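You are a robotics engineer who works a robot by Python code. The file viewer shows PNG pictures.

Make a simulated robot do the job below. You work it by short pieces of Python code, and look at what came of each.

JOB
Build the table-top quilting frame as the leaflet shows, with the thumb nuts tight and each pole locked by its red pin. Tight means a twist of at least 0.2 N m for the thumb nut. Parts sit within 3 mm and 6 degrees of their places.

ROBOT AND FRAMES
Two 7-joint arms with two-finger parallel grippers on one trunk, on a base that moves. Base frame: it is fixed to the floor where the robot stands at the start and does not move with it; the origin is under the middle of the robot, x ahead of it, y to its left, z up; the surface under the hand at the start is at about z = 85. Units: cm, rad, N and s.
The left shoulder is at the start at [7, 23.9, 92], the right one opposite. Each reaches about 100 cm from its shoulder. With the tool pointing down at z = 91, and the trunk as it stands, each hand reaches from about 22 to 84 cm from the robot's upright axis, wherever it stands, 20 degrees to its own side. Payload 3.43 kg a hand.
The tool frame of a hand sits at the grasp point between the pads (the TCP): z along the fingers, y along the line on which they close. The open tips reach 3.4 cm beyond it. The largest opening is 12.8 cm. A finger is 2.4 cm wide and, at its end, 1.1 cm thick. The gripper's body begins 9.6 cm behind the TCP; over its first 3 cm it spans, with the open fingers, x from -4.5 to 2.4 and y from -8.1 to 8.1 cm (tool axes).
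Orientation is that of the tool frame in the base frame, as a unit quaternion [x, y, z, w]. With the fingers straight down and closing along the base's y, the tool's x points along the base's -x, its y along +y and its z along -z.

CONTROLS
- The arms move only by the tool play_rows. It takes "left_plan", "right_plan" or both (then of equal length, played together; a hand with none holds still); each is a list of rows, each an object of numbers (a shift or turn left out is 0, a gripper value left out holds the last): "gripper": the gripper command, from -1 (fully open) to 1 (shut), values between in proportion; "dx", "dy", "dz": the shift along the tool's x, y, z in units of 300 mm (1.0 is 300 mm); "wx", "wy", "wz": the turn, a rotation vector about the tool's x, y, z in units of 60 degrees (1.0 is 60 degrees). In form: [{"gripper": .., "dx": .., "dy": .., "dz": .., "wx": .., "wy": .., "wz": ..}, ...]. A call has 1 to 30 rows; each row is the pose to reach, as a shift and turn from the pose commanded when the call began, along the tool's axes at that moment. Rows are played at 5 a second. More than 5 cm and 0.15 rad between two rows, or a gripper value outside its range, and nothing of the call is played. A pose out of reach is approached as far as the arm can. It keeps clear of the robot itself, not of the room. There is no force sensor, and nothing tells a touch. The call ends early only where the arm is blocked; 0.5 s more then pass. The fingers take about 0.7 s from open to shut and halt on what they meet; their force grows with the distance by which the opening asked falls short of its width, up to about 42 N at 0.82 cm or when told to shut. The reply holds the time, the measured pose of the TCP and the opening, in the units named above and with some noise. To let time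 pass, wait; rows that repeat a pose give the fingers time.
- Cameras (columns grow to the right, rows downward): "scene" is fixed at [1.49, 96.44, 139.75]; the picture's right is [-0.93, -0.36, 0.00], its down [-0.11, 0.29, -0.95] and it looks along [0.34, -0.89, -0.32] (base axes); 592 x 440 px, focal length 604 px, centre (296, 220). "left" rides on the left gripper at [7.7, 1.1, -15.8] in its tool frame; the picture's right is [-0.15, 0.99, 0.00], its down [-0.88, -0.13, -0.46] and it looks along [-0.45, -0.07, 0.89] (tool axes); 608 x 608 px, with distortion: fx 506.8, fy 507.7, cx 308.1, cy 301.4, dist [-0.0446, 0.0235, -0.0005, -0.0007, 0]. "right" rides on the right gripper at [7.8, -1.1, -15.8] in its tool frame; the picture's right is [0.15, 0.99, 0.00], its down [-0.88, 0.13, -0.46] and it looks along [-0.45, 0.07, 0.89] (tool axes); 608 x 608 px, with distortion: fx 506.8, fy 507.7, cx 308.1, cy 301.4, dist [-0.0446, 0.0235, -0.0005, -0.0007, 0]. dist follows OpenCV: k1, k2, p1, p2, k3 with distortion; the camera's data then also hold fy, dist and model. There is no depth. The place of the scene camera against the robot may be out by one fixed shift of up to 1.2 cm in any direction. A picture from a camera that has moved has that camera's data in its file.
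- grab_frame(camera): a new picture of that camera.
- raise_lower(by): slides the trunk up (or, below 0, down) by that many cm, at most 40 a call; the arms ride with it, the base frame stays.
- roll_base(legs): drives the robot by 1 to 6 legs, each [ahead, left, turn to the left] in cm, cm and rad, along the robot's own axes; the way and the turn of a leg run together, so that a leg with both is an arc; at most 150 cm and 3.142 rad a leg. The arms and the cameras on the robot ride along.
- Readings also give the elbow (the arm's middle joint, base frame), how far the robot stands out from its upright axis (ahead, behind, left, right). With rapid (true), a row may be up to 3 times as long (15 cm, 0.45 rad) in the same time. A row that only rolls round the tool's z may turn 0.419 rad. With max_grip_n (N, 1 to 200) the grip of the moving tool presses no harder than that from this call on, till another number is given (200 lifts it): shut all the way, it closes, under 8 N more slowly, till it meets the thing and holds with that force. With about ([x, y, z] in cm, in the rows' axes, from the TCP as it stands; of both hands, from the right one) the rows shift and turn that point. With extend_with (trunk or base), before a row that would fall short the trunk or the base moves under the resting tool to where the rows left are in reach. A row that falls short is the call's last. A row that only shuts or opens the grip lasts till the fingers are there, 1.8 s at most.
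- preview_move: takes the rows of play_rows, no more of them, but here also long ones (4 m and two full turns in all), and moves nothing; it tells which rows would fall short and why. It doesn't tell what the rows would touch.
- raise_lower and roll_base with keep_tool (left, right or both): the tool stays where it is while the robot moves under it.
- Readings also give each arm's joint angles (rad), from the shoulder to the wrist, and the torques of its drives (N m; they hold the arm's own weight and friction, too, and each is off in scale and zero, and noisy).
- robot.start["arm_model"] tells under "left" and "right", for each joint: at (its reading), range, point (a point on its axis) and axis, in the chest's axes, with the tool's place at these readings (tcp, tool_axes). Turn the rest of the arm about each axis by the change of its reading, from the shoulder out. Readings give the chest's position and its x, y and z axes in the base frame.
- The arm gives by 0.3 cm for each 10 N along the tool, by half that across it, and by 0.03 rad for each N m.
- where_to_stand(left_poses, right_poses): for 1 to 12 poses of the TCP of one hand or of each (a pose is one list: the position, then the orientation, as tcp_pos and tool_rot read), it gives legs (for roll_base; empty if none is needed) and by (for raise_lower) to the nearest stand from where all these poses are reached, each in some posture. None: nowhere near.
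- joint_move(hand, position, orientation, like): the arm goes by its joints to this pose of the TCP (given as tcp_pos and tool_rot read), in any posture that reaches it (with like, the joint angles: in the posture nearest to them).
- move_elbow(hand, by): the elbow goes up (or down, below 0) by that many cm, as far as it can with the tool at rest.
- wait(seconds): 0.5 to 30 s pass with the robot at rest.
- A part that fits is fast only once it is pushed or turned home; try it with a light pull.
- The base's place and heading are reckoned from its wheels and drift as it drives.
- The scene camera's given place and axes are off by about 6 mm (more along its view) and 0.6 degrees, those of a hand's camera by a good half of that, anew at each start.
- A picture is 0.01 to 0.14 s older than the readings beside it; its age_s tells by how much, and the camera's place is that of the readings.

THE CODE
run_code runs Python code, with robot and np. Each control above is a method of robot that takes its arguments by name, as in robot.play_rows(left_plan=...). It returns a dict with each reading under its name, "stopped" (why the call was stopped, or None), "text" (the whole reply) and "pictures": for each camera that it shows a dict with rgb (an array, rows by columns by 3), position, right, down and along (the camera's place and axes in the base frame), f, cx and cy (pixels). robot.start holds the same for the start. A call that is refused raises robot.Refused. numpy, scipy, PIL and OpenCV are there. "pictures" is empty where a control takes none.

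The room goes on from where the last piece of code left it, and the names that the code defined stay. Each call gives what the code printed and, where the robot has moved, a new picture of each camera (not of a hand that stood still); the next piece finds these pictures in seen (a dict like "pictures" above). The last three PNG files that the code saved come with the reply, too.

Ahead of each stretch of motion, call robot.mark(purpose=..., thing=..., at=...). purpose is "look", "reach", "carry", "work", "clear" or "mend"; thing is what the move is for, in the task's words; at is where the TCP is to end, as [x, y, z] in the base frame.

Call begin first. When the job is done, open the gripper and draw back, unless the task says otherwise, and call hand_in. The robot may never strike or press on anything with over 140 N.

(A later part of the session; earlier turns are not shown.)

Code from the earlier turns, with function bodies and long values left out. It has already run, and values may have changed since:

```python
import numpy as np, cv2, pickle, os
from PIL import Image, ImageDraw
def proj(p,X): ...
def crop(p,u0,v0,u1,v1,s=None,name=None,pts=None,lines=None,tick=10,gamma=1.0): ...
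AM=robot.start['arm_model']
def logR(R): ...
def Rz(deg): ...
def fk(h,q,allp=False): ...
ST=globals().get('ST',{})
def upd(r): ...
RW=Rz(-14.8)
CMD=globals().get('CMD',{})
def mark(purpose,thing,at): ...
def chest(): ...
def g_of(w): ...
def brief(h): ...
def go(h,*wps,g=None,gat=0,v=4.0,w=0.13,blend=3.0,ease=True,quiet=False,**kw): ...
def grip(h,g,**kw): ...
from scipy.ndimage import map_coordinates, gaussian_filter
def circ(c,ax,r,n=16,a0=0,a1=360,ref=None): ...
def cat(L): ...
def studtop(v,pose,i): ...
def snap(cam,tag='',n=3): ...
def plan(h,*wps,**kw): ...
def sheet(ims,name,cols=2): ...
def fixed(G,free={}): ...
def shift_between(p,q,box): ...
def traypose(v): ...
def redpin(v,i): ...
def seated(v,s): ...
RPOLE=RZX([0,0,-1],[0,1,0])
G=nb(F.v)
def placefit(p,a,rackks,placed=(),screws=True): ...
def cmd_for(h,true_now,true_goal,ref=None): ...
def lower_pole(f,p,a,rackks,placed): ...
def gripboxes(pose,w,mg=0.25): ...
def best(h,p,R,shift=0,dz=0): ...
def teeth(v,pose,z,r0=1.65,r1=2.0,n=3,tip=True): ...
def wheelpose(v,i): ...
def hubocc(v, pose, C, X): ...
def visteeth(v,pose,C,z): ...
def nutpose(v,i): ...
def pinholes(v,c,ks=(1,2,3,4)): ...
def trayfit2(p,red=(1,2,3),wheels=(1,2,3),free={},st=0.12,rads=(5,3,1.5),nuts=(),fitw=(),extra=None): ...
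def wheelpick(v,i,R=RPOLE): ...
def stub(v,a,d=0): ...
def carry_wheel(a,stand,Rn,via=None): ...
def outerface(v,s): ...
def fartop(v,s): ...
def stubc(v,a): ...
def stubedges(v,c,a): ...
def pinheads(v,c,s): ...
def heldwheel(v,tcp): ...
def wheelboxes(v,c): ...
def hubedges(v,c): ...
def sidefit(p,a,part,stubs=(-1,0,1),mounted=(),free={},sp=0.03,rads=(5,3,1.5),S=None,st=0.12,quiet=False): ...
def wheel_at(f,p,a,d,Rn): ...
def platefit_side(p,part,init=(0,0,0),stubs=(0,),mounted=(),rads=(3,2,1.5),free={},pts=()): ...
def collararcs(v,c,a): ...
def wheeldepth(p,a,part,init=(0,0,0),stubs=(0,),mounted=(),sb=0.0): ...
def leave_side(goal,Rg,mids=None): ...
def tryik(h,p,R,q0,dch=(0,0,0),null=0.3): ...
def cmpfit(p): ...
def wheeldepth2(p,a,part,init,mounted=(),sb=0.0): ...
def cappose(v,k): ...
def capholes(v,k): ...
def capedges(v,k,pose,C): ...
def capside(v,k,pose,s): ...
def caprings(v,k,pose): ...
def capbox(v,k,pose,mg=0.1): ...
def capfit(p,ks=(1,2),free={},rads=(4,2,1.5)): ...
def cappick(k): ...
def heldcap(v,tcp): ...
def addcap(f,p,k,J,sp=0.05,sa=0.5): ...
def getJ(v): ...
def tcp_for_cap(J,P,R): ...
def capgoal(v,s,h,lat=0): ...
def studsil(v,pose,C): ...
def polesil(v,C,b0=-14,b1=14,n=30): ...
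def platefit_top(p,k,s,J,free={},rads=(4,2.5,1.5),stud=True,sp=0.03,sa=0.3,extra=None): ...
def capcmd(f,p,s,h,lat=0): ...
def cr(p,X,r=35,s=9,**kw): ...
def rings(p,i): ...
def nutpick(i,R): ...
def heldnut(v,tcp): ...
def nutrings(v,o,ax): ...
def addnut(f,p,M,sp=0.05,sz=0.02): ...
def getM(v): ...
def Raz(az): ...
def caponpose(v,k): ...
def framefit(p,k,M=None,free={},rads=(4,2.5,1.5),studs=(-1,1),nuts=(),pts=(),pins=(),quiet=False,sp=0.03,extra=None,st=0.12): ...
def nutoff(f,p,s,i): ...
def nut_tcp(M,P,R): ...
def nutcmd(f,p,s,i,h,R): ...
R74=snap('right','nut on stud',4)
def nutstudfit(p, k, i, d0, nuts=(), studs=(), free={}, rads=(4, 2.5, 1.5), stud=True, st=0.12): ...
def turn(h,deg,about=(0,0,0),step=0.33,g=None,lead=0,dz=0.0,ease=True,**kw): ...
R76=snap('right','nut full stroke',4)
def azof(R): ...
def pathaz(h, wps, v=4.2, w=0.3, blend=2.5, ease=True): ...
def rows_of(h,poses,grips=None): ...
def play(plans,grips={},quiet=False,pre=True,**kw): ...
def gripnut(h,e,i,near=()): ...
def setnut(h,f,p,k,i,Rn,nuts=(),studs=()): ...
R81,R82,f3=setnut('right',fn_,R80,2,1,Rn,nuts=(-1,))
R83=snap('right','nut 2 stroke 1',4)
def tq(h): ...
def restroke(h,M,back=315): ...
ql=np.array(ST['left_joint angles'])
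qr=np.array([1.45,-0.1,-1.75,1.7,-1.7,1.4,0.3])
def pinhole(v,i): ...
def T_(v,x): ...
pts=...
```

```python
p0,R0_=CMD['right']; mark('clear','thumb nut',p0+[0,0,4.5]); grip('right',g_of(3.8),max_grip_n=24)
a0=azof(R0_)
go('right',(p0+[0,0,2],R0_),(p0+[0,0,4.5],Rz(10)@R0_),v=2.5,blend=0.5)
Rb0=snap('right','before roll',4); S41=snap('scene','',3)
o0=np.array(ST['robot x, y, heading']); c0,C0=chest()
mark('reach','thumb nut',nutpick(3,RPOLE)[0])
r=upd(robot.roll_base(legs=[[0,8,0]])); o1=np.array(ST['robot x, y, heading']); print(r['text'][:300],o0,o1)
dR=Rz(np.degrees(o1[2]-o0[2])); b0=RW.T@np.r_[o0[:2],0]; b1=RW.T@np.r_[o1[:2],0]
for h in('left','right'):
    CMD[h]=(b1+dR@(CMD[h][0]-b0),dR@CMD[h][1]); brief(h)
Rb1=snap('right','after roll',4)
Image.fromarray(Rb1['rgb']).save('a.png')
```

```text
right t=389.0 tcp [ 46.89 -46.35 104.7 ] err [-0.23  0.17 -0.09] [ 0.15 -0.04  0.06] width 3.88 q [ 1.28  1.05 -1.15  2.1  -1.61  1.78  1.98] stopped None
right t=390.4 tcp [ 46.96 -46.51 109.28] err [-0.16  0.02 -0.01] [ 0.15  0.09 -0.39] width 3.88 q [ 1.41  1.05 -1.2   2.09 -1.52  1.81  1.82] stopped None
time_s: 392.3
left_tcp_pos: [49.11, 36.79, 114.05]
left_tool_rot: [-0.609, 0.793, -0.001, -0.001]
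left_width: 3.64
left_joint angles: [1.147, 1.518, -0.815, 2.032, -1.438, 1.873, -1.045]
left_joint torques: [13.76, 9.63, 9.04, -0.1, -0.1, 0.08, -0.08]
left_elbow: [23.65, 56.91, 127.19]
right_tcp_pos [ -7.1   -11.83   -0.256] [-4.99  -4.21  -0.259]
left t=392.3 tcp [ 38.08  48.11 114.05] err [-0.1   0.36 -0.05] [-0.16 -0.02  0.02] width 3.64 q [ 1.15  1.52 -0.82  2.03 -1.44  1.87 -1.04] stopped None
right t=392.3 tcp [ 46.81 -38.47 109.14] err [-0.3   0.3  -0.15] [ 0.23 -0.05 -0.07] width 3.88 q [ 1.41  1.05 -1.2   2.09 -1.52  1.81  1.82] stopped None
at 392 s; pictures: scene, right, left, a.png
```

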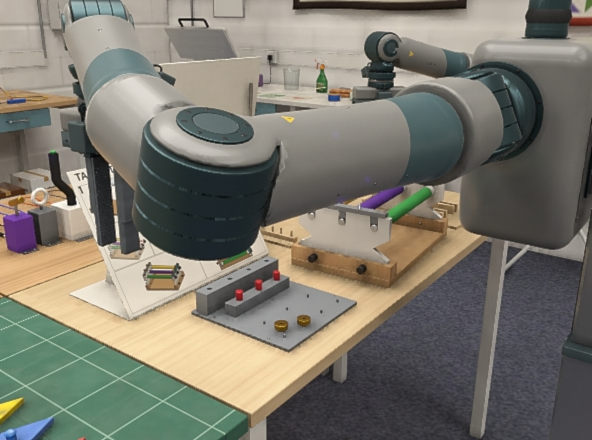

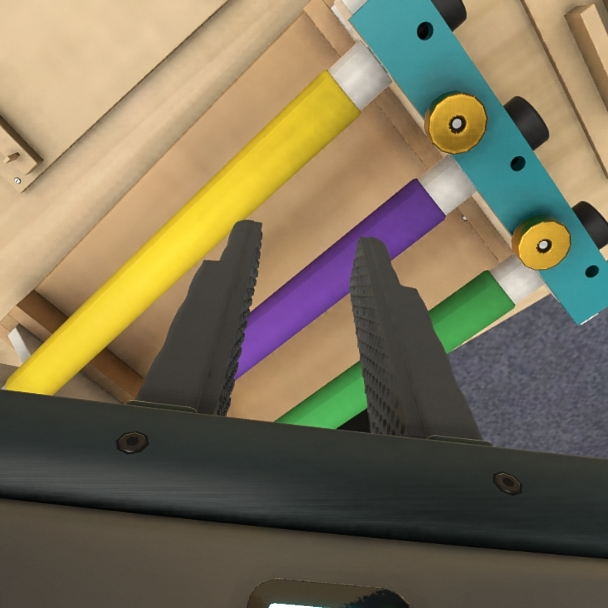

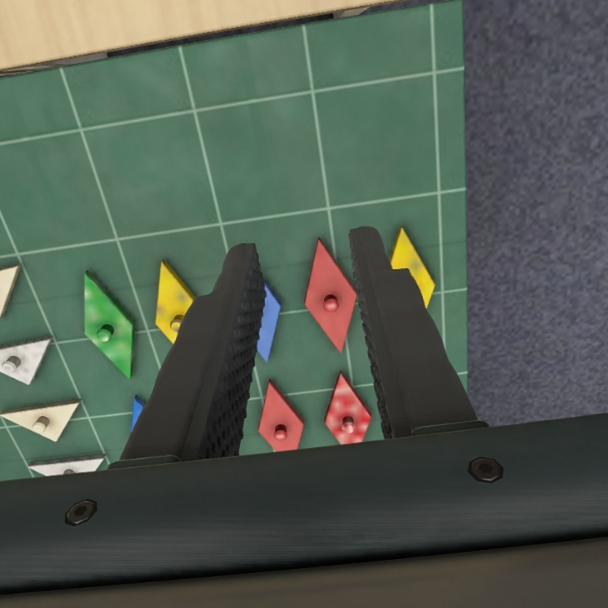

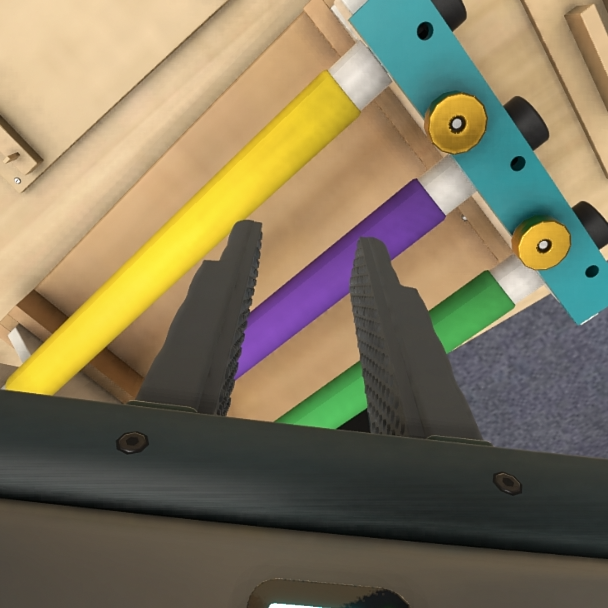

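```python
def seatednuts(p,k,idx):
    s=3-2*k
    def ex(f):
        for i in idx:
            f.edges(p,lambda v,c,i=i:cat([circ(studtop(v,seated(v,s),i)+[0,0,0.14],[0,0,1],v['nr'],28),circ(studtop(v,seated(v,s),i),[0,0,1],v['st'],10)]),sig=0.8,along=0.5)
    return ex
res=[]
for p in(Rb0,Rb1):
    f=framefit(p,2,None,studs=(),nuts=(-1,1),free={'Cb':0.001,'e2a':0.003,'e2b':0.003,'e2y':0.03},extra=seatednuts(p,2,(-1,1)),rads=(8,4,2,1.5),st=0.4)
    tc=f.cam(p['id'],f.v)['tcp']; res.append((tc,p))
    print('cmd-fit',p['cmd'][0]-tc[0],np.degrees(logR(p['cmd'][1]@tc[1].T)),'given-fit',p['tcp'][0]-tc[0])
f.draw(Rb1,box=(0,0,608,440)).save('a.png')
```

```text
edges: 181:48/48 0.16 181:24/24 0.13 181:65/65 0.47 181:0/0 0.00 181:38/38 0.20
Cb=0.019(0.001)  e2a=-0.064(0.003)  e2b=-0.061(0.003)  e2y=0.023(0.027)
   pic 181 [ 0.05 -0.05 -0.15] [0.2  0.36 0.03];
  pic 181 read - fit: [-0.11  0.03  0.13] [-0.17 -0.29 -0.11]
  pic 181 cam - fit: [-0.1   0.14  0.17] [-0.2  -0.46 -0.05]
  pic 181 cmd - fit: [0.05 0.01 0.15] [-0.31 -0.37  0.29]
cmd-fit [0.048 0.011 0.148] [-0.314 -0.373  0.287] given-fit [-0.05   0.051  0.147]
edges: 183:47/47 0.30 183:36/36 0.22 183:96/96 0.39 183:38/38 0.29 183:38/38 0.36
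Cb=0.019(0.001)  e2a=-0.063(0.003)  e2b=-0.060(0.003)  e2y=0.051(0.026)
   pic 183 [ 0.09 -0.13 -0.18] [ 0.3   0.54 -0.18];
  pic 183 read - fit: [-0.24  0.24  0.07] [-0.24 -0.53  0.19]
  pic 183 cam - fit: [-0.08  0.21  0.29] [-0.33 -0.59  0.15]
  pic 183 cmd - fit: [ 0.06 -0.06  0.23] [-0.47 -0.47  0.25]
cmd-fit [ 0.062 -0.059  0.229] [-0.468 -0.475  0.255] given-fit [-0.093  0.13   0.181]
at 392 s; pictures: a.png
```

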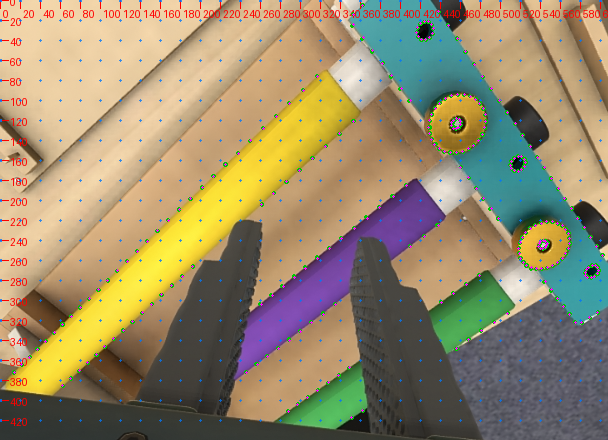

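```python
p0,R0_=CMD['right']; a0=azof(R0_); T,R=nutpick(3,RPOLE); T=T-[0.08,0.22,0.0]
P=plan('right',([41,-20,109.3],Raz(a0+55)),([36,-4,108],Raz(65)),(T+[0,0,8],R),(T,R),v=4.2,w=0.14,blend=2.5)
print(a0,len(P)); play({'right':P})
R84=snap('right','at nut 3',4)
f=trayfit2(R84,wheels=(),free={'n3u':0.03,'n3v':0.03},nuts=(3,4),rads=(7,3,1.5)); tc=f.cam(R84['id'],f.v)['tcp']; e=tc[0]-nutpose(f.v,3)-[0,0,3.79]; print('off',e,np.degrees(logR(tc[1]@RPOLE.T)))
f.draw(R84,box=(150,60,608,400)).save('a.png')
```

```text
-45.39155227628845 22
right t=397.2 tcp [32.81 13.01 89.57] err [-0.07  0.52  0.11] [ 0.    0.   -0.31] width 3.88 q [ 1.31 -0.16 -1.72  1.81 -1.85  1.52  0.43] stopped None
edges: 184:35/35 0.25 184:0/0 0.00 184:15/15 0.73 184:0/0 0.00 184:0/0 0.00 184:34/34 0.26 184:34/34 0.26
n3u=32.954(0.010)  n3v=12.719(0.012)
   pic 184 [ 0.06 -0.    0.04] [ 0.08  0.06 -0.02];
  pic 184 read - fit: [-0.07  0.22 -0.02] [-0.14 -0.08 -0.04]
  pic 184 cam - fit: [-0.12  0.08  0.06] [ 0.03 -0.02 -0.02]
  pic 184 cmd - fit: [ 0.   -0.3  -0.13] [-0.14 -0.08  0.28]
off [-0.067  0.077  0.129] [ 0.142  0.077 -0.277]
at 397 s; pictures: scene, right, a.png
```

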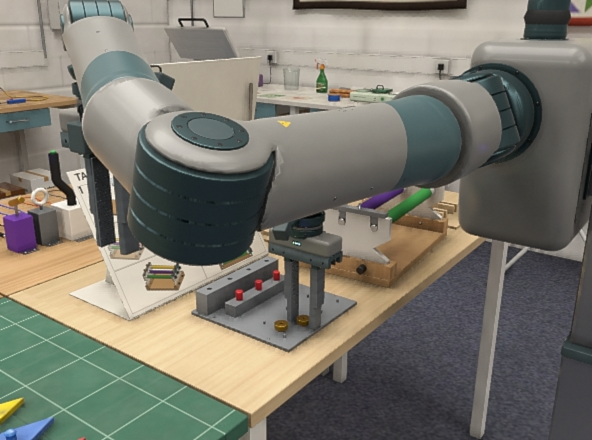

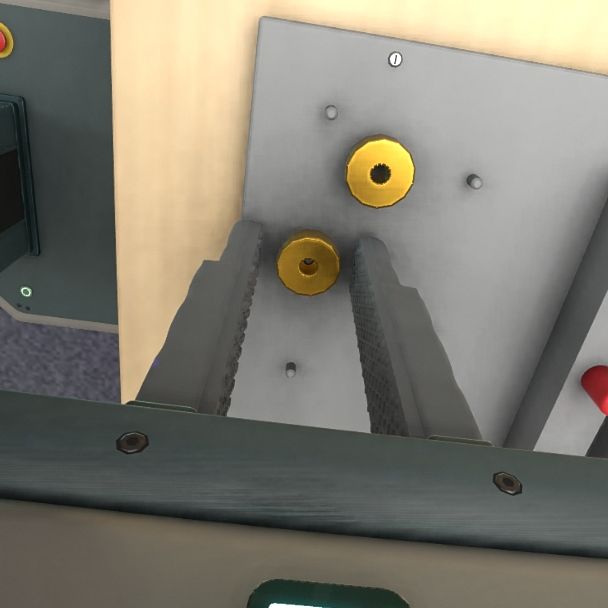

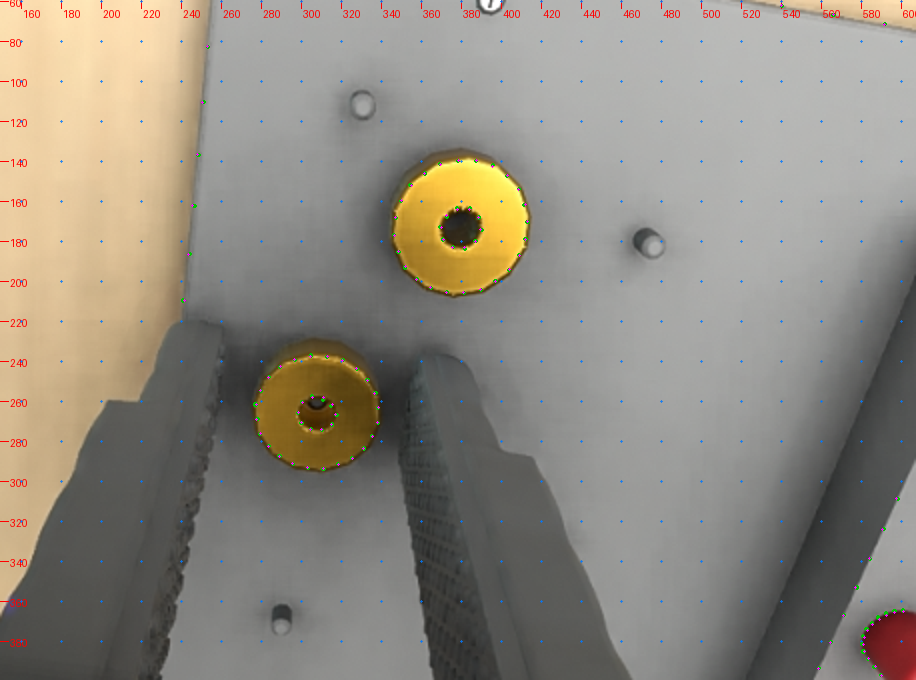

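```python
M,R85,f=gripnut('right',e*[0.8,0.4,0.8],3,(4,)); print(M)
def carrynut(M,k,i,q0):
    s=3-2*k; St=studtop(G,seated(G,s),i)
    q,e_,m=tryik('right',St+[0,0,3.8],Raz(255),np.array(q0)); AZ=255+np.degrees(q[6]+2.76); Rn=Raz(AZ); print(q.round(2),AZ)
    T,R=nut_tcp(M,St+[0,0,0.55]-Rn[:,0]*2.3,Rn); T=T+[0.1,-0.05,0]
    p0,R0_=CMD['right']; lerp=lambda t,z:np.r_[(p0+(T-p0)*t)[:2],z]
    P=plan('right',(p0+[0,0,2.5],R0_),(lerp(0.2,100),Raz(90+(AZ-90)*0.33)),(lerp(0.62,107.3),Raz(90+(AZ-90)*0.72)),(T,R),v=4.0,w=0.14,blend=1.5)
    mark('carry','thumb nut',nut_tcp(M,St,Rn)[0]); play({'right':P}); return Rn
if 2.2<ST['right_width']<2.65:
    Rn=carrynut(M,1,-1,[1.6,0.48,-1.55,2.32,-1.48,1.5,-2.6])
    R86=snap('right','nut beside left near stud',4)
    fn_=framefit(R86,1,M,free={'e1a':0.08,'e1b':0.06},rads=(6,3,1.5)); print('nut underside against stud top',nutoff(fn_,R86,1,-1))
    uv=proj(fn_.cam(R86['id'],fn_.v),studtop(fn_.v,seated(fn_.v,1),-1)); u,v=uv.astype(int)
    sheet([fn_.draw(R86,box=(0,0,608,420),sc=2),crop(R86,u-25,v-30,u+25,v+30,s=13,tick=5,pts=uv)],'a.png',2)
```

```text
right t=398.5 tcp [32.81 12.9  89.48] err [-0.14  0.44  0.12] [-0.09  0.07 -0.22] width 2.48 q [ 1.31 -0.16 -1.73  1.81 -1.85  1.52  0.42] stopped None
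edges: 185:36/36 0.18 185:0/0 0.00 185:14/14 0.64 185:0/0 0.00 185:40/40 0.28 185:40/40 0.30
mx=-0.053(0.013)  my=-0.005(0.009)  mz=2.298(0.023)
   pic 185 [ 0.07  0.06 -0.03] [ 0.11 -0.04 -0.06];
[-0.053 -0.005  2.298]
[ 1.73  0.49 -1.66  2.33 -1.48  1.46 -2.62] 262.7570062444157
right t=403.8 tcp [ 37.08 -10.3  106.35] err [ 0.03  0.39 -0.1 ] [ 0.24  0.1  -0.39] width 2.48 q [ 1.56  0.42 -1.47  2.29 -1.52  1.65 -2.71] stopped None
edges: 186:40/40 0.23 186:71/71 0.18 186:10/10 0.14 186:10/10 0.15 186:25/27 0.55
Db=0.073(0.085)  e1a=-0.052(0.013)  e1b=0.029(0.007)  e1y=-0.047(0.076)  mx=-0.073(0.011)  my=-0.011(0.008)  mz=2.295(0.019)
   pic 186 [-0.04 -0.08  0.05] [ 0.01 -0.06  0.04];
  pic 186 read - fit: [ 0.04  0.21 -0.13] [ 0.12  0.11 -0.14]
  pic 186 cam - fit: [0.09 0.22 0.03] [-0.14 -0.01 -0.03]
  pic 186 cmd - fit: [ 0.01 -0.18 -0.03] [-0.12  0.02  0.25]
nut underside against stud top [0.394 2.366 0.582]
at 404 s; pictures: scene, right, a.png
```

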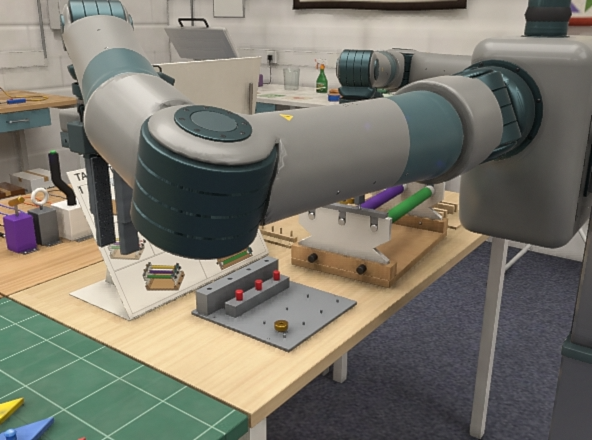

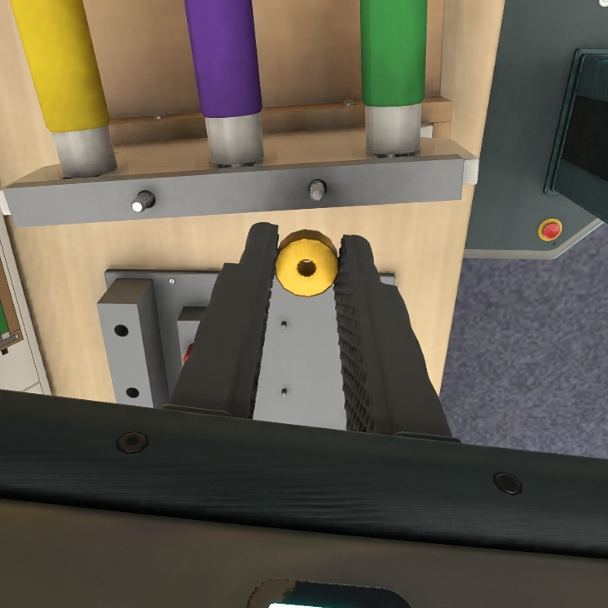

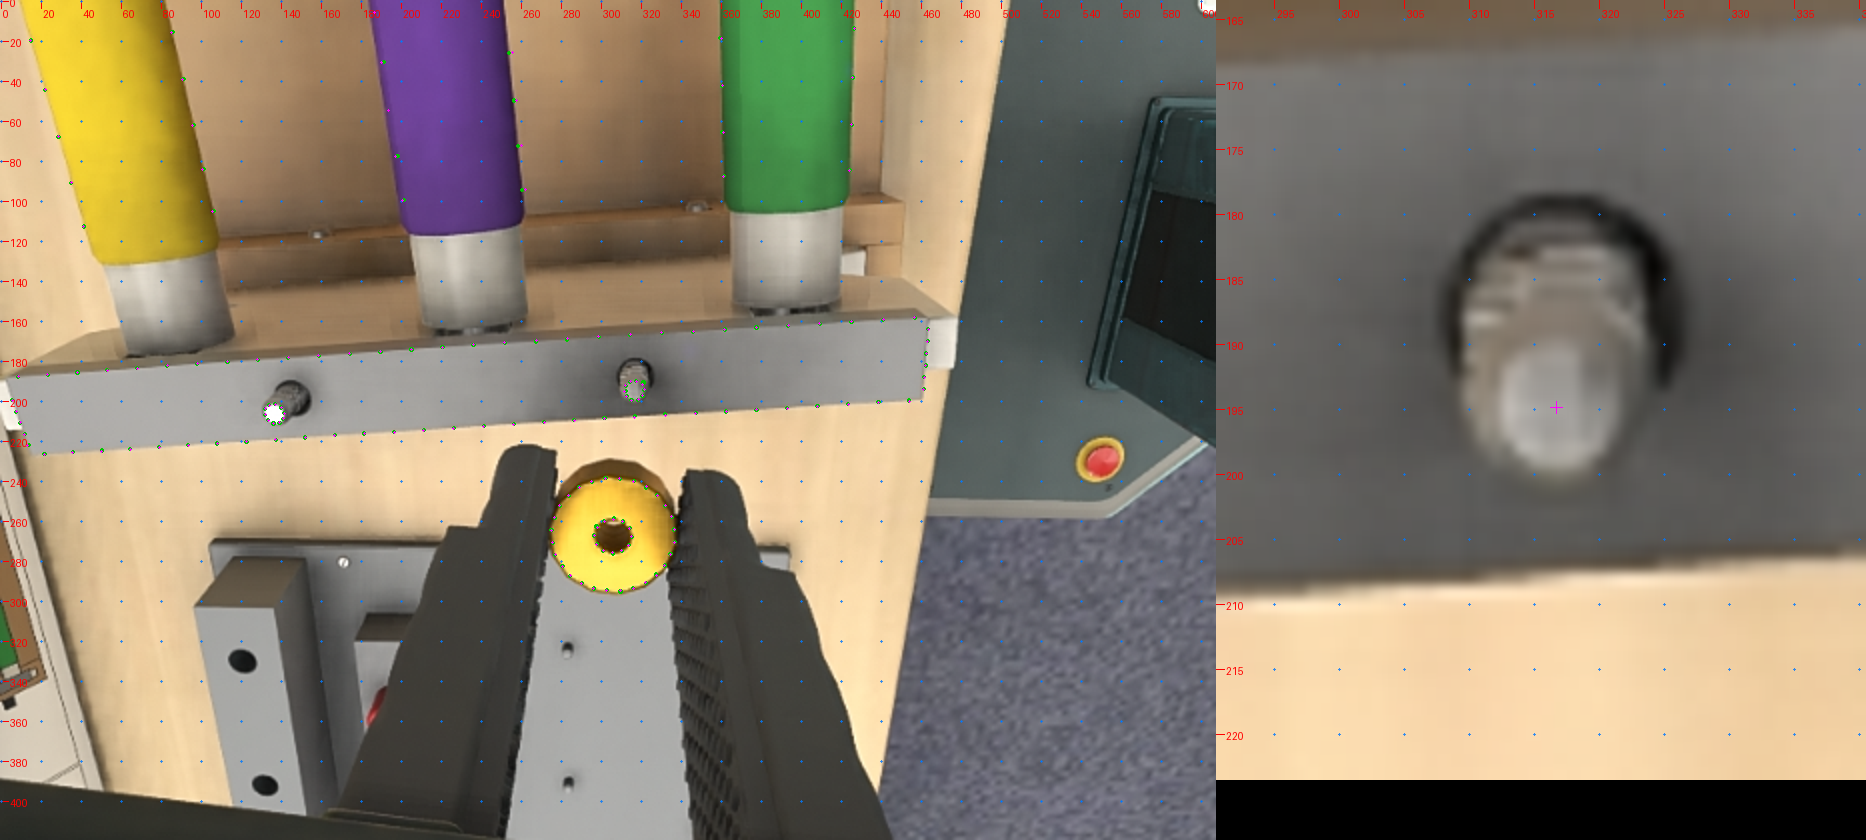

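```python
R87,R88,f3=setnut('right',fn_,R86,1,-1,Rn,studs=(1,))
sheet([crop(p,270,220,345,305,s=10,tick=5) for p in(R87,R88)],'a.png',2)
```

```text
right t=404.9 tcp [ 36.56 -12.61 106.28] err [-0.07  0.54  0.06] [ 0.2   0.07 -0.13] width 2.48 q [ 1.55  0.48 -1.47  2.34 -1.52  1.65 -2.73] stopped None
edges: 187:40/40 0.22 187:54/55 0.14 187:10/10 0.04 187:38/40 0.43
Db=0.081(0.085)  e1a=-0.052(0.003)  e1b=0.029(0.003)  e1y=-0.055(0.028)  mx=-0.074(0.008)  my=-0.012(0.006)  mz=2.293(0.016)
   pic 187 [-0.12 -0.02 -0.07] [ 0.02 -0.07  0.07];
  pic 187 read - fit: [0.07 0.27 0.1 ] [ 0.05  0.14 -0.07]
  pic 187 cam - fit: [0.15 0.03 0.05] [-0.06 -0.03 -0.13]
  pic 187 cmd - fit: [ 0.15 -0.28  0.04] [-0.15  0.07  0.06]
over the stud [-0.148 -0.008  0.285]
right t=406.2 tcp [ 36.63 -12.69 105.1 ] err [-0.16  0.45  0.02] [ 0.2   0.07 -0.13] width 2.48 q [ 1.53  0.48 -1.48  2.34 -1.55  1.65 -2.73] stopped None
edges: 188:40/40 0.24 188:45/45 0.15 188:10/10 0.33 188:37/39 0.43
Db=0.085(0.085)  e1a=-0.053(0.003)  e1b=0.028(0.003)  e1y=-0.068(0.028)  mx=-0.081(0.012)  my=-0.008(0.008)  mz=2.296(0.020)
   pic 188 [-0.1  -0.02  0.05] [ 0.14 -0.18  0.07];
  pic 188 read - fit: [ 0.01  0.21 -0.06] [ 0.    0.23 -0.07]
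  pic 188 cam - fit: [0.16 0.07 0.03] [-0.31  0.11 -0.12]
  pic 188 cmd - fit: [ 0.16 -0.23 -0.08] [-0.19  0.16  0.06]
on the stud [-0.013 -0.036 -0.734] [-0.081 -0.008  2.296] [-0.073 -0.011  2.295]
at 406 s; pictures: scene, right, a.png
```

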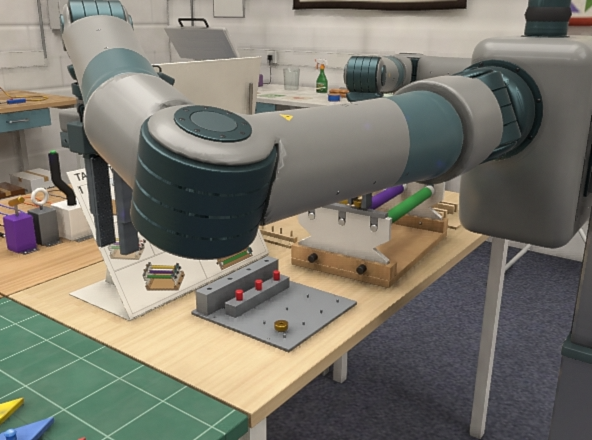

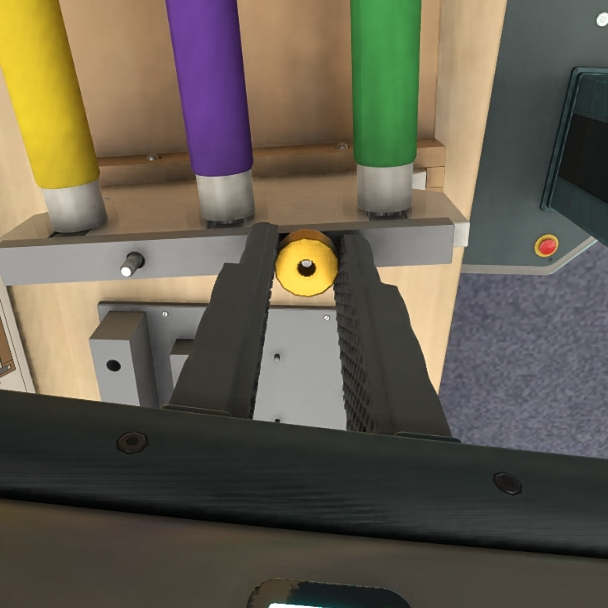

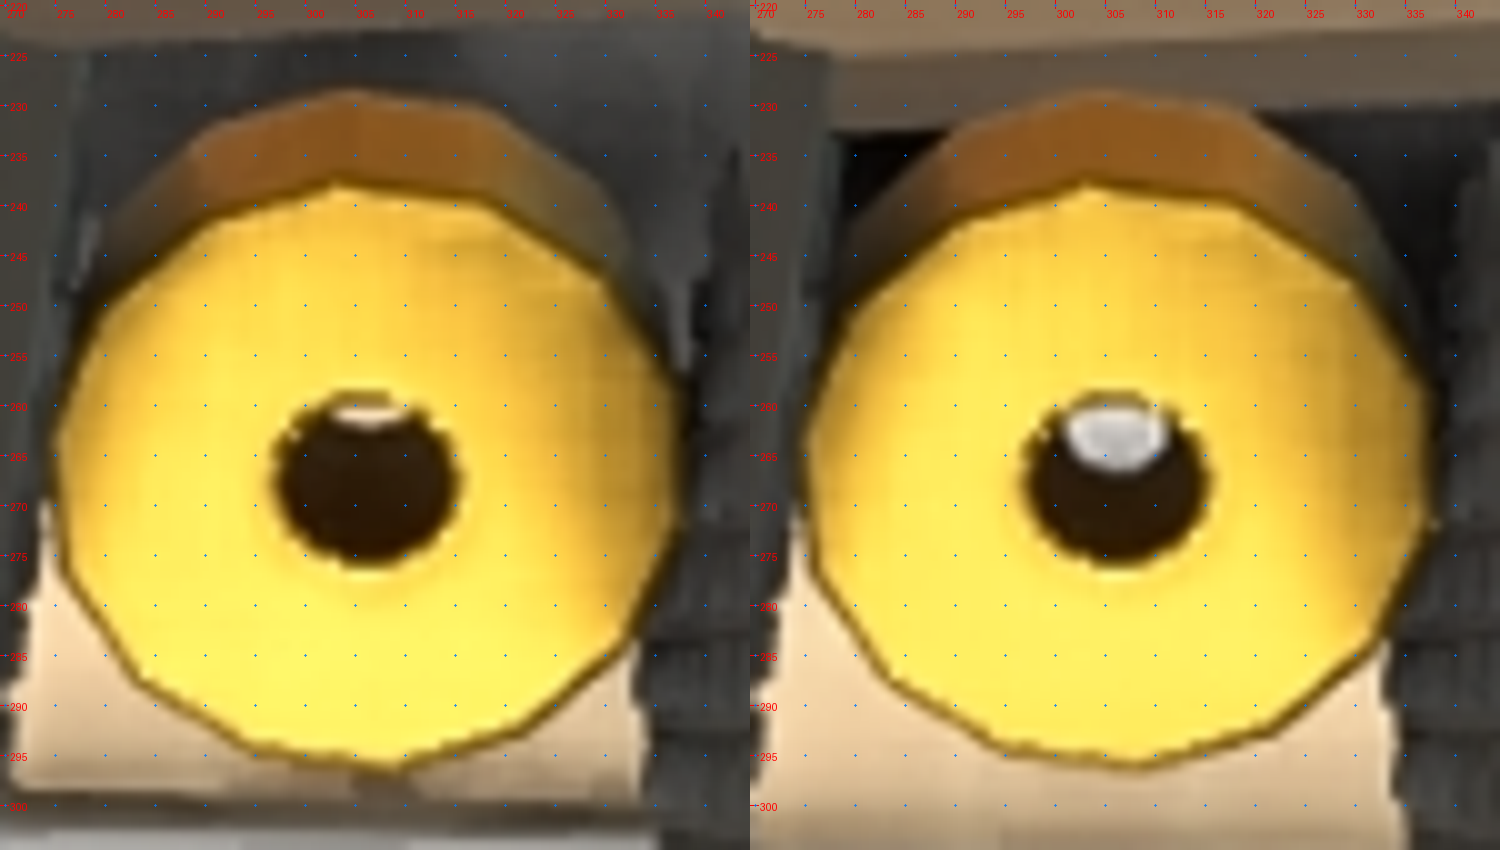

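```python
import io,contextlib
def nutinhand(p,M,mz=None):
    f=fixed(G,{}); f.pic(p,st=0.0,sr=0.0); addnut(f,p,(M[0],M[1],M[2] if mz is None else mz),0.2,0.02)
    with contextlib.redirect_stdout(io.StringIO()): f.solve(rads=(6,3,1.5))
    M=getM(f.v); c=f.cam(p['id'],f.v); o,ax=heldnut(f.v,c['tcp']); uv=proj(c,o)
    # lower edge of the stud's bright top, down the middle of the hole
    ys=np.arange(uv[1]-7,uv[1]+7.01,0.1); g=p['rgb'].astype(np.float32)[...,2]
    prof=np.mean([map_coordinates(g,[ys,np.full(len(ys),uv[0]+dx)],order=1) for dx in(-1,0,1)],0)
    k=np.argmin(np.gradient(gaussian_filter(prof,4))); return M,ys[k]-uv[1]
for p in(R74,R76,R82,R83,R88): print(nutinhand(p,np.array([0,0,2.4])))
def rundown(M,p_first):
    tot=0; ps=[p_first]; last=nutinhand(p_first,M)[1]
    for k in range(5):
        if k:
            restroke('right',M); M=nutinhand(snap('right','regripped',2),M)[0]*[1,0,1]
        a=315 if k<4 else 200
        turn('right',a,M*[0.9,0,1],step=0.36,dz=0.085*a/315,max_grip_n=24); tot+=a; ps.append(snap('right','turn %d'%tot,3))
        M,lvl=nutinhand(ps[-1],M); M=M*[1,0,1]; print('>>> total',tot,'nut x %.2f'%M[0],'stud level %.1f'%lvl,'torque',tq('right'))
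        if tq('right')>0.22: break
        if k==0 and lvl-last<0.35: print('not sinking'); break
        last=lvl
    return M,tot,ps
mark('work','thumb nut',CMD['right'][0]); S42=snap('scene','',3)
M,tot,ps=rundown(getM(f3.v),R88)
S43=snap('scene','',3); print(shift_between(S42,S43,(290,240,420,290)))
sheet([crop(p,270,215,345,305,s=4,tick=5) for p in ps],'a.png',6)
```

```text
(array([-0.029,  0.006,  2.401]), np.float64(-0.9999999999986358))
(array([-0.035, -0.004,  2.401]), np.float64(-0.19999999999845386))
(array([ 0.149, -0.002,  2.401]), np.float64(-0.9000000000003183))
(array([ 0.144, -0.001,  2.402]), np.float64(-0.10000000000042064))
(array([-0.123, -0.002,  2.399]), np.float64(-1.1999999999986812))
right t=410.2 tcp [ 36.58 -12.69 104.96] err [-0.26  0.44 -0.04] [-0.06 -0.2  -0.11] width 2.48 q [ 1.5   0.47 -1.44  2.34 -1.56  1.69  2.77] stopped None
   torques [19.9, -0.35, 7.66, 0.08, 0.46, -0.14, 0.04]
>>> total 315 nut x -0.09 stud level -0.6 torque 0.04
right t=414.2 tcp [ 36.65 -12.59 104.99] err [-0.12  0.56 -0.01] [0.36 0.08 0.03] width 3.69 q [ 1.43  0.47 -1.37  2.34 -1.57  1.75 -2.74] stopped None
   torques [21.43, -0.52, 9.09, 0.12, 0.03, 0.05, -0.05]
right t=419.5 tcp [ 36.62 -12.75 104.86] err [-0.2   0.39 -0.05] [-0.02 -0.09 -0.11] width 2.51 q [ 1.5   0.47 -1.44  2.33 -1.56  1.69  2.77] stopped None
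   torques [20.81, -0.16, 8.57, -0.92, -0.07, -0.1, 0.08]
>>> total 630 nut x -0.08 stud level 0.7 torque 0.08
right t=423.6 tcp [ 36.58 -12.79 104.86] err [-0.18  0.36 -0.05] [ 0.06 -0.27 -0.13] width 3.72 q [ 1.48  0.47 -1.43  2.34 -1.56  1.7  -2.73] stopped None
   torques [21.34, 0.28, 9.15, -0.12, 0.01, -0.04, -0.02]
right t=428.8 tcp [ 36.66 -12.63 104.83] err [-0.15  0.5   0.  ] [ 0.01  0.02 -0.46] width 2.51 q [ 1.49  0.47 -1.44  2.33 -1.56  1.68  2.77] stopped None
   torques [22.14, -0.01, 10.17, -1.68, -0.34, -0.05, 0.03]
>>> total 945 nut x -0.11 stud level 1.1 torque 0.03
right t=432.8 tcp [ 36.64 -12.69 104.79] err [-0.1   0.46 -0.04] [ 0.29 -0.17  0.29] width 3.72 q [ 1.48  0.48 -1.43  2.34 -1.57  1.69 -2.74] stopped None
   torques [20.92, -0.54, 8.82, -0.7, -0.02, 0.02, -0.04]
right t=438.6 tcp [ 36.57 -12.91 104.61] err [-0.25  0.23 -0.13] [ 0.16  0.09 -0.2 ] width 2.51 q [ 1.49  0.48 -1.45  2.34 -1.57  1.68  2.77] stopped None
   torques [21.6, -0.01, 8.77, 0.19, 0.41, 0.07, 0.13]
>>> total 1260 nut x -0.13 stud level 2.2 torque 0.13
right t=443.4 tcp [ 36.55 -12.91 104.6 ] err [-0.17  0.25 -0.14] [-0.04 -0.03 -0.22] width 3.71 q [ 1.48  0.47 -1.44  2.34 -1.57  1.7  -2.73] stopped None
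   torques [22.0, -0.64, 9.7, -0.54, 0.14, 0.02, 0.02]
right t=447.5 tcp [ 36.56 -12.56 104.75] err [-0.21  0.44  0.06] [ 0.39  0.2  -0.05] width 2.33 q [ 1.47  0.48 -1.44  2.33 -1.57  1.69  0.75] stopped None
   torques [21.14, 0.8, 9.11, -1.28, -0.46, 0.2, 0.14]
>>> total 1460 nut x -0.15 stud level 2.9 torque 0.14
(array([-0.076, -0.057], dtype=float32), 0.9925241471726467)
at 448 s; pictures: scene, right, a.png
```

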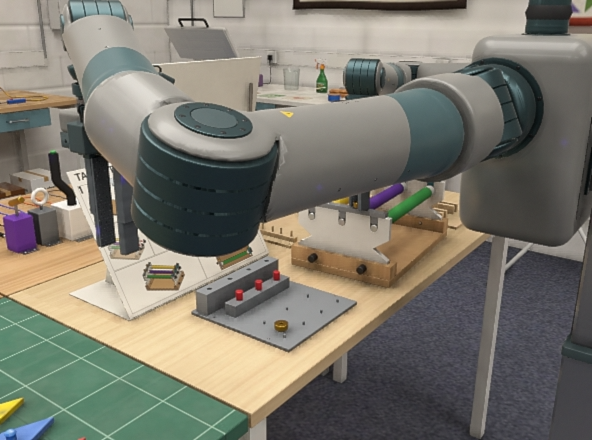

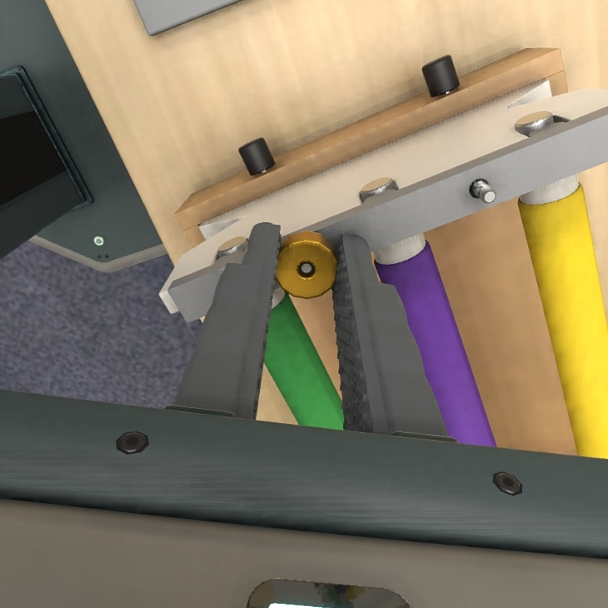

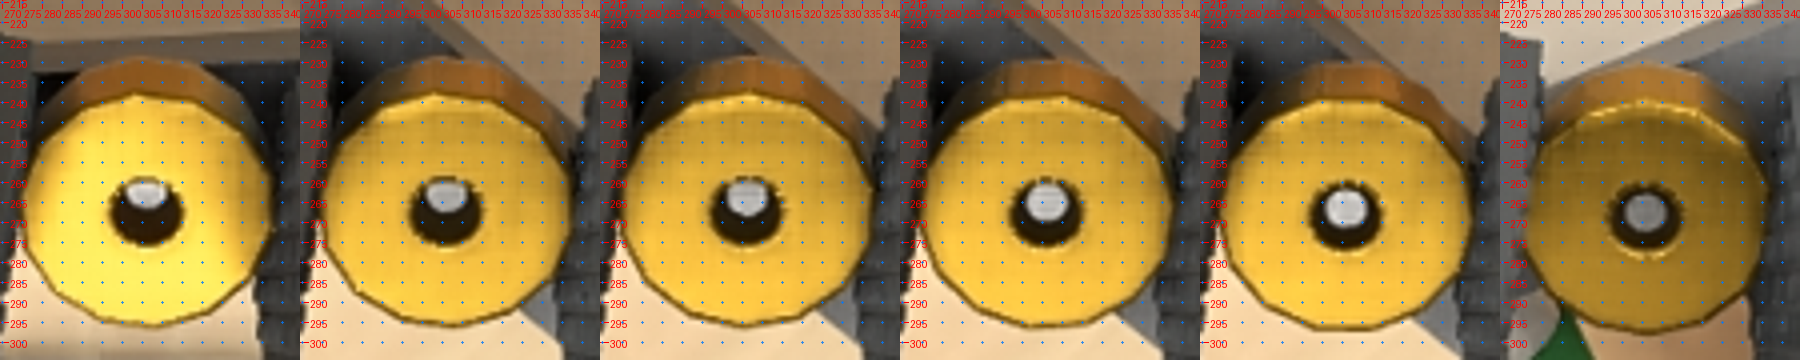

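```python
def tighten(M,steps):
    out=[]
    for a in steps:
        if ST['right_joint angles'][6]+np.radians(a)>2.92: print('stroke used up'); break
        w0=ST['right_width']; turn('right',a,M*[0.9,0,1],step=0.25,max_grip_n=24); out.append(snap('right','tighten',3)); print('>>>',a,tq('right'),ST['right_width'])
        if tq('right')>0.38 or ST['right_width']>w0+0.06: break
    return out
ps=[ps[-1]]+tighten(M,(80,38))
S43=snap('scene','',3); print(shift_between(S42,S43,(290,240,420,290)))
sheet([crop(p,270,215,345,305,s=7,tick=5) for p in ps],'a.png',3)
```

```text
right t=449.4 tcp [ 36.81 -12.68 104.72] err [-0.03  0.47  0.03] [0.01 0.1  0.36] width 2.33 q [ 1.5   0.48 -1.46  2.33 -1.56  1.67  2.14] stopped None
   torques [22.0, -1.0, 9.22, 0.09, 0.32, 0.0, 0.42]
>>> 80 0.42 2.33
(array([-0.041, -0.037], dtype=float32), 0.994272795773914)
at 449 s; pictures: scene, right, a.png
```

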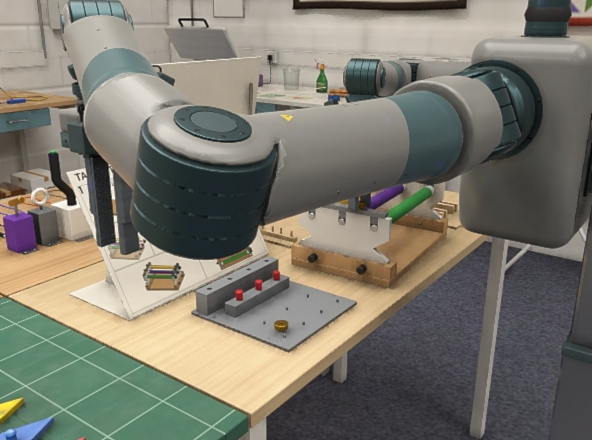

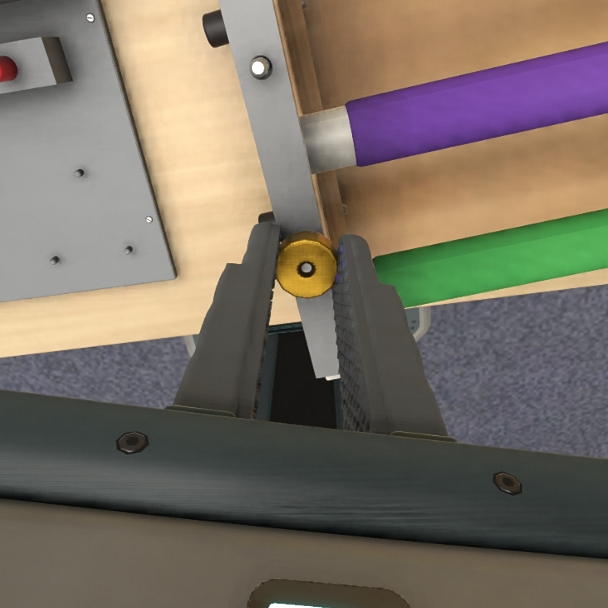

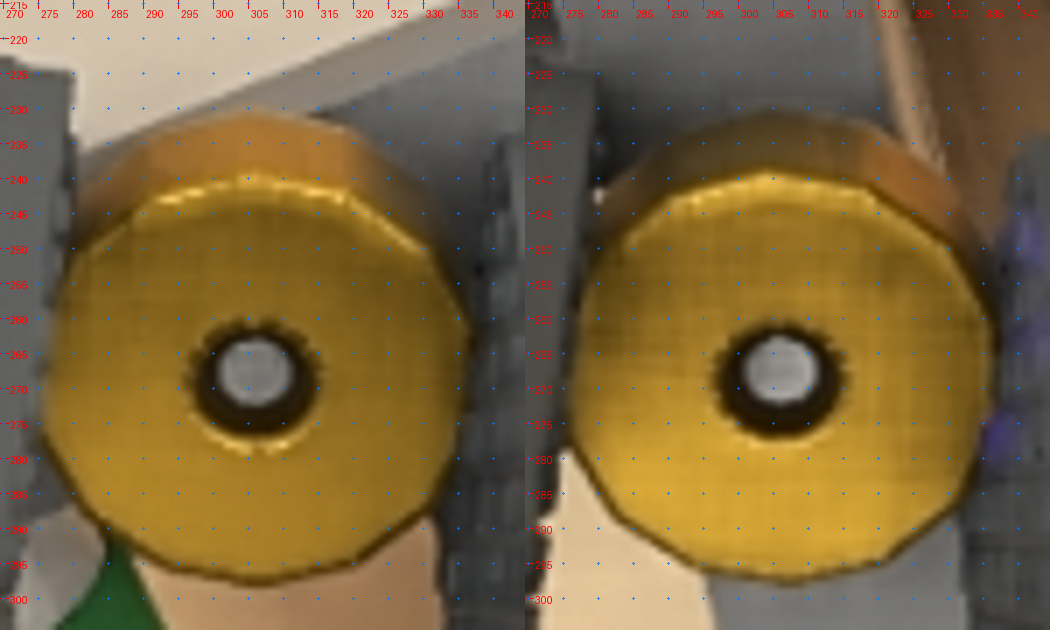

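```python
p0,R0_=CMD['right']; a0=azof(R0_); mark('clear','thumb nut',p0+[0,0,3.5]); grip('right',g_of(3.8),max_grip_n=24)
T,R=nutpick(4,RPOLE); T=T-[0.03,0.28,0.08]; mark('reach','thumb nut',T)
P=plan('right',(p0+[0,0,3],Raz(a0+5)),([36,-4,107],Raz(a0+40)),(T+[0,0,7],Raz(85)),(T,R),v=4.2,w=0.14,blend=1.8)
for a in P: print(a[0].round(1),end='')
play({'right':P})
R89=snap('right','at nut 4',4)
f=trayfit2(R89,wheels=(),free={'n4u':0.03,'n4v':0.03},nuts=(4,),rads=(7,3,1.5)); tc=f.cam(R89['id'],f.v)['tcp']; e=tc[0]-nutpose(f.v,4)-[0,0,3.79]; print('off',e,np.degrees(logR(tc[1]@RPOLE.T)))
f.draw(R89,box=(150,60,608,400)).save('a.png')
```

```text
right t=450.0 tcp [ 36.64 -12.69 104.76] err [-0.2   0.46  0.07] [-0.11 -0.01 -0.14] width 3.85 q [ 1.5   0.48 -1.46  2.33 -1.56  1.68  2.15] stopped None
[ 36.8 -13.1 106.7][ 36.7 -11.5 107.6][ 36.5  -9.5 107.4][ 36.3  -7.5 107.3][ 36.1  -5.4 107.1][ 36.   -3.2 106.6][ 35.8  -0.7 105.3][ 35.7   1.9 104. ][ 35.6   4.4 102.6][ 35.5   7.  101.3][ 35.3   9.5 100. ][35.2 12.1 98.6][35.1 14.7 97.3][35.  16.5 94.7][35.  16.5 91. ][35.  16.5 89.4]right t=453.8 tcp [34.97 16.99 89.32] err [-0.05  0.52 -0.06] [ 0.32  0.04 -0.15] width 3.85 q [ 1.32 -0.23 -1.74  1.64 -1.82  1.48  0.34] stopped None
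edges: 202:46/46 0.50 202:0/0 0.00 202:8/8 0.23 202:29/29 0.57 202:0/0 0.00 202:34/34 0.22
n4u=35.062(0.012)  n4v=16.705(0.012)
   pic 202 [ 0.06 -0.05 -0.03] [-0.14  0.17  0.19];
  pic 202 read - fit: [-0.01  0.25 -0.02] [ 0.18 -0.24 -0.22]
  pic 202 cam - fit: [-0.28  0.18  0.06] [ 0.22 -0.03 -0.18]
  pic 202 cmd - fit: [ 0.03 -0.27  0.05] [-0.14 -0.28 -0.07]
off [-0.077  0.035 -0.127] [0.143 0.279 0.07 ]
at 454 s; pictures: scene, right, a.png
```

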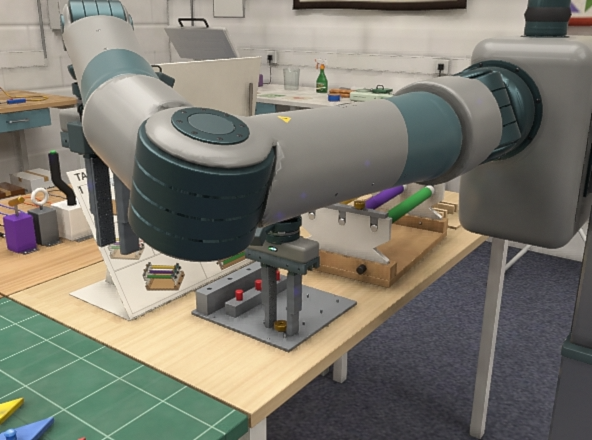

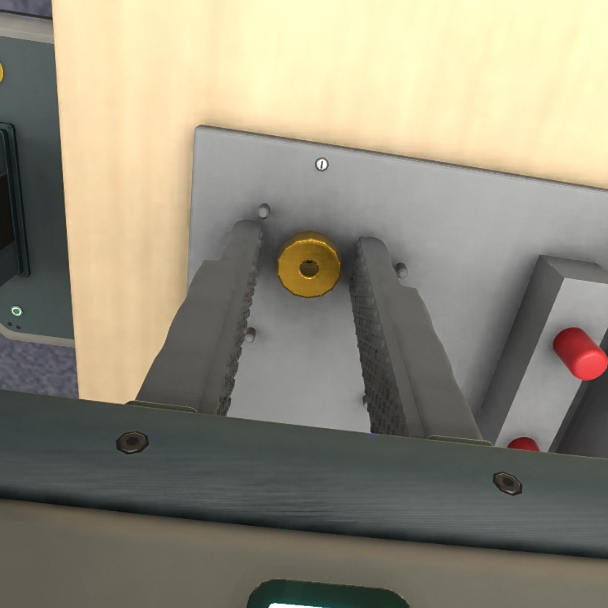

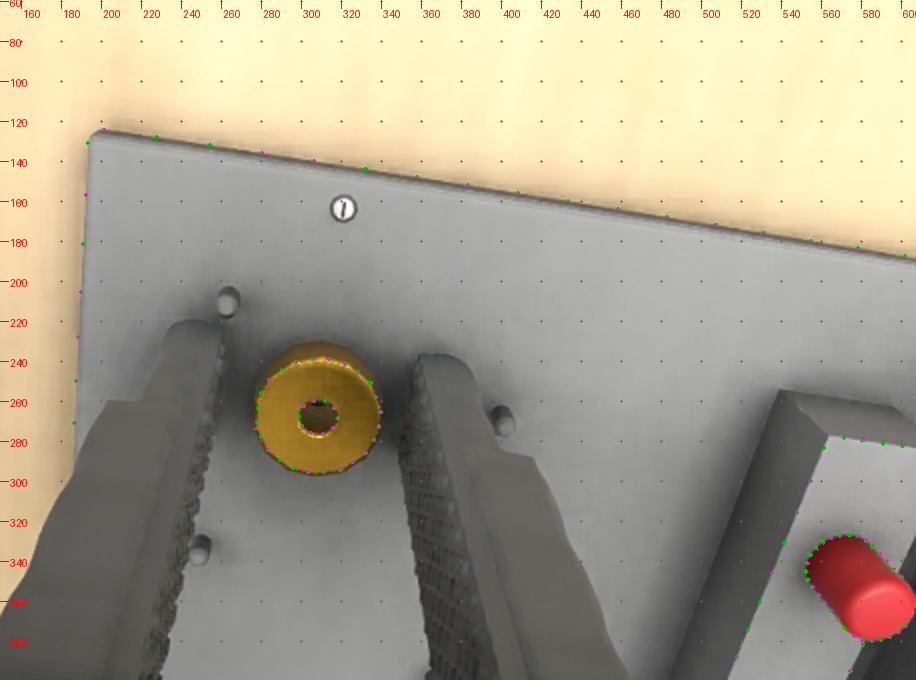

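```python
M,R90,f=gripnut('right',e*[0.8,0.4,0.8],4,()); print(M)
if 2.2<ST['right_width']<2.65:
    Rn=carrynut(M,1,1,[1.55,0.45,-1.5,2.1,-1.52,1.6,-2.7])
    R91=snap('right','nut beside left far stud',4)
    fn_=framefit(R91,1,M,studs=(1,),nuts=(-1,),extra=seatednuts(R91,1,(-1,)),rads=(6,3,1.5)); print('nut underside against stud top',nutoff(fn_,R91,1,1))
    uv=proj(fn_.cam(R91['id'],fn_.v),studtop(fn_.v,seated(fn_.v,1),1)); u,v=uv.astype(int)
    sheet([fn_.draw(R91,box=(0,0,608,420),sc=2),crop(R91,u-25,v-30,u+25,v+30,s=13,tick=5,pts=uv)],'a.png',2)
```

```text
right t=455.4 tcp [34.91 16.82 89.46] err [-0.18  0.37 -0.02] [ 0.41 -0.03 -0.15] width 2.38 q [ 1.33 -0.23 -1.73  1.65 -1.82  1.48  0.34] stopped None
edges: 203:51/51 0.48 203:0/0 0.00 203:11/11 0.12 203:33/33 0.39 203:36/36 0.21
mx=0.025(0.011)  my=0.001(0.009)  mz=2.454(0.019)
   pic 203 [ 0.11 -0.02  0.03] [-0.22  0.25  0.2 ];
[0.025 0.001 2.454]
[ 1.71  0.48 -1.68  2.11 -1.49  1.47 -2.84] 250.45016762080743
right t=460.4 tcp [ 44.83  -9.7  106.49] err [-0.2   0.36 -0.11] [-0.49  0.02 -0.11] width 2.38 q [ 1.58  0.41 -1.5   2.06 -1.53  1.64 -2.73] stopped None
edges: 204:38/38 0.19 204:50/50 0.15 204:10/10 0.13 204:20/21 0.42 204:38/38 0.31
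Db=0.052(0.085)  e1a=-0.049(0.016)  e1b=0.006(0.008)  e1y=-0.207(0.080)  mx=0.001(0.011)  my=-0.003(0.008)  mz=2.450(0.019)
   pic 204 [-0.03  0.02 -0.03] [0.03 0.   0.08];
  pic 204 read - fit: [-0.07  0.14 -0.04] [-0.13  0.02 -0.07]
  pic 204 cam - fit: [0.08 0.02 0.11] [-0.05 -0.05 -0.16]
  pic 204 cmd - fit: [ 0.12 -0.22  0.07] [0.35 0.   0.04]
nut underside against stud top [0.755 2.357 0.484]
at 460 s; pictures: scene, right, a.png
```

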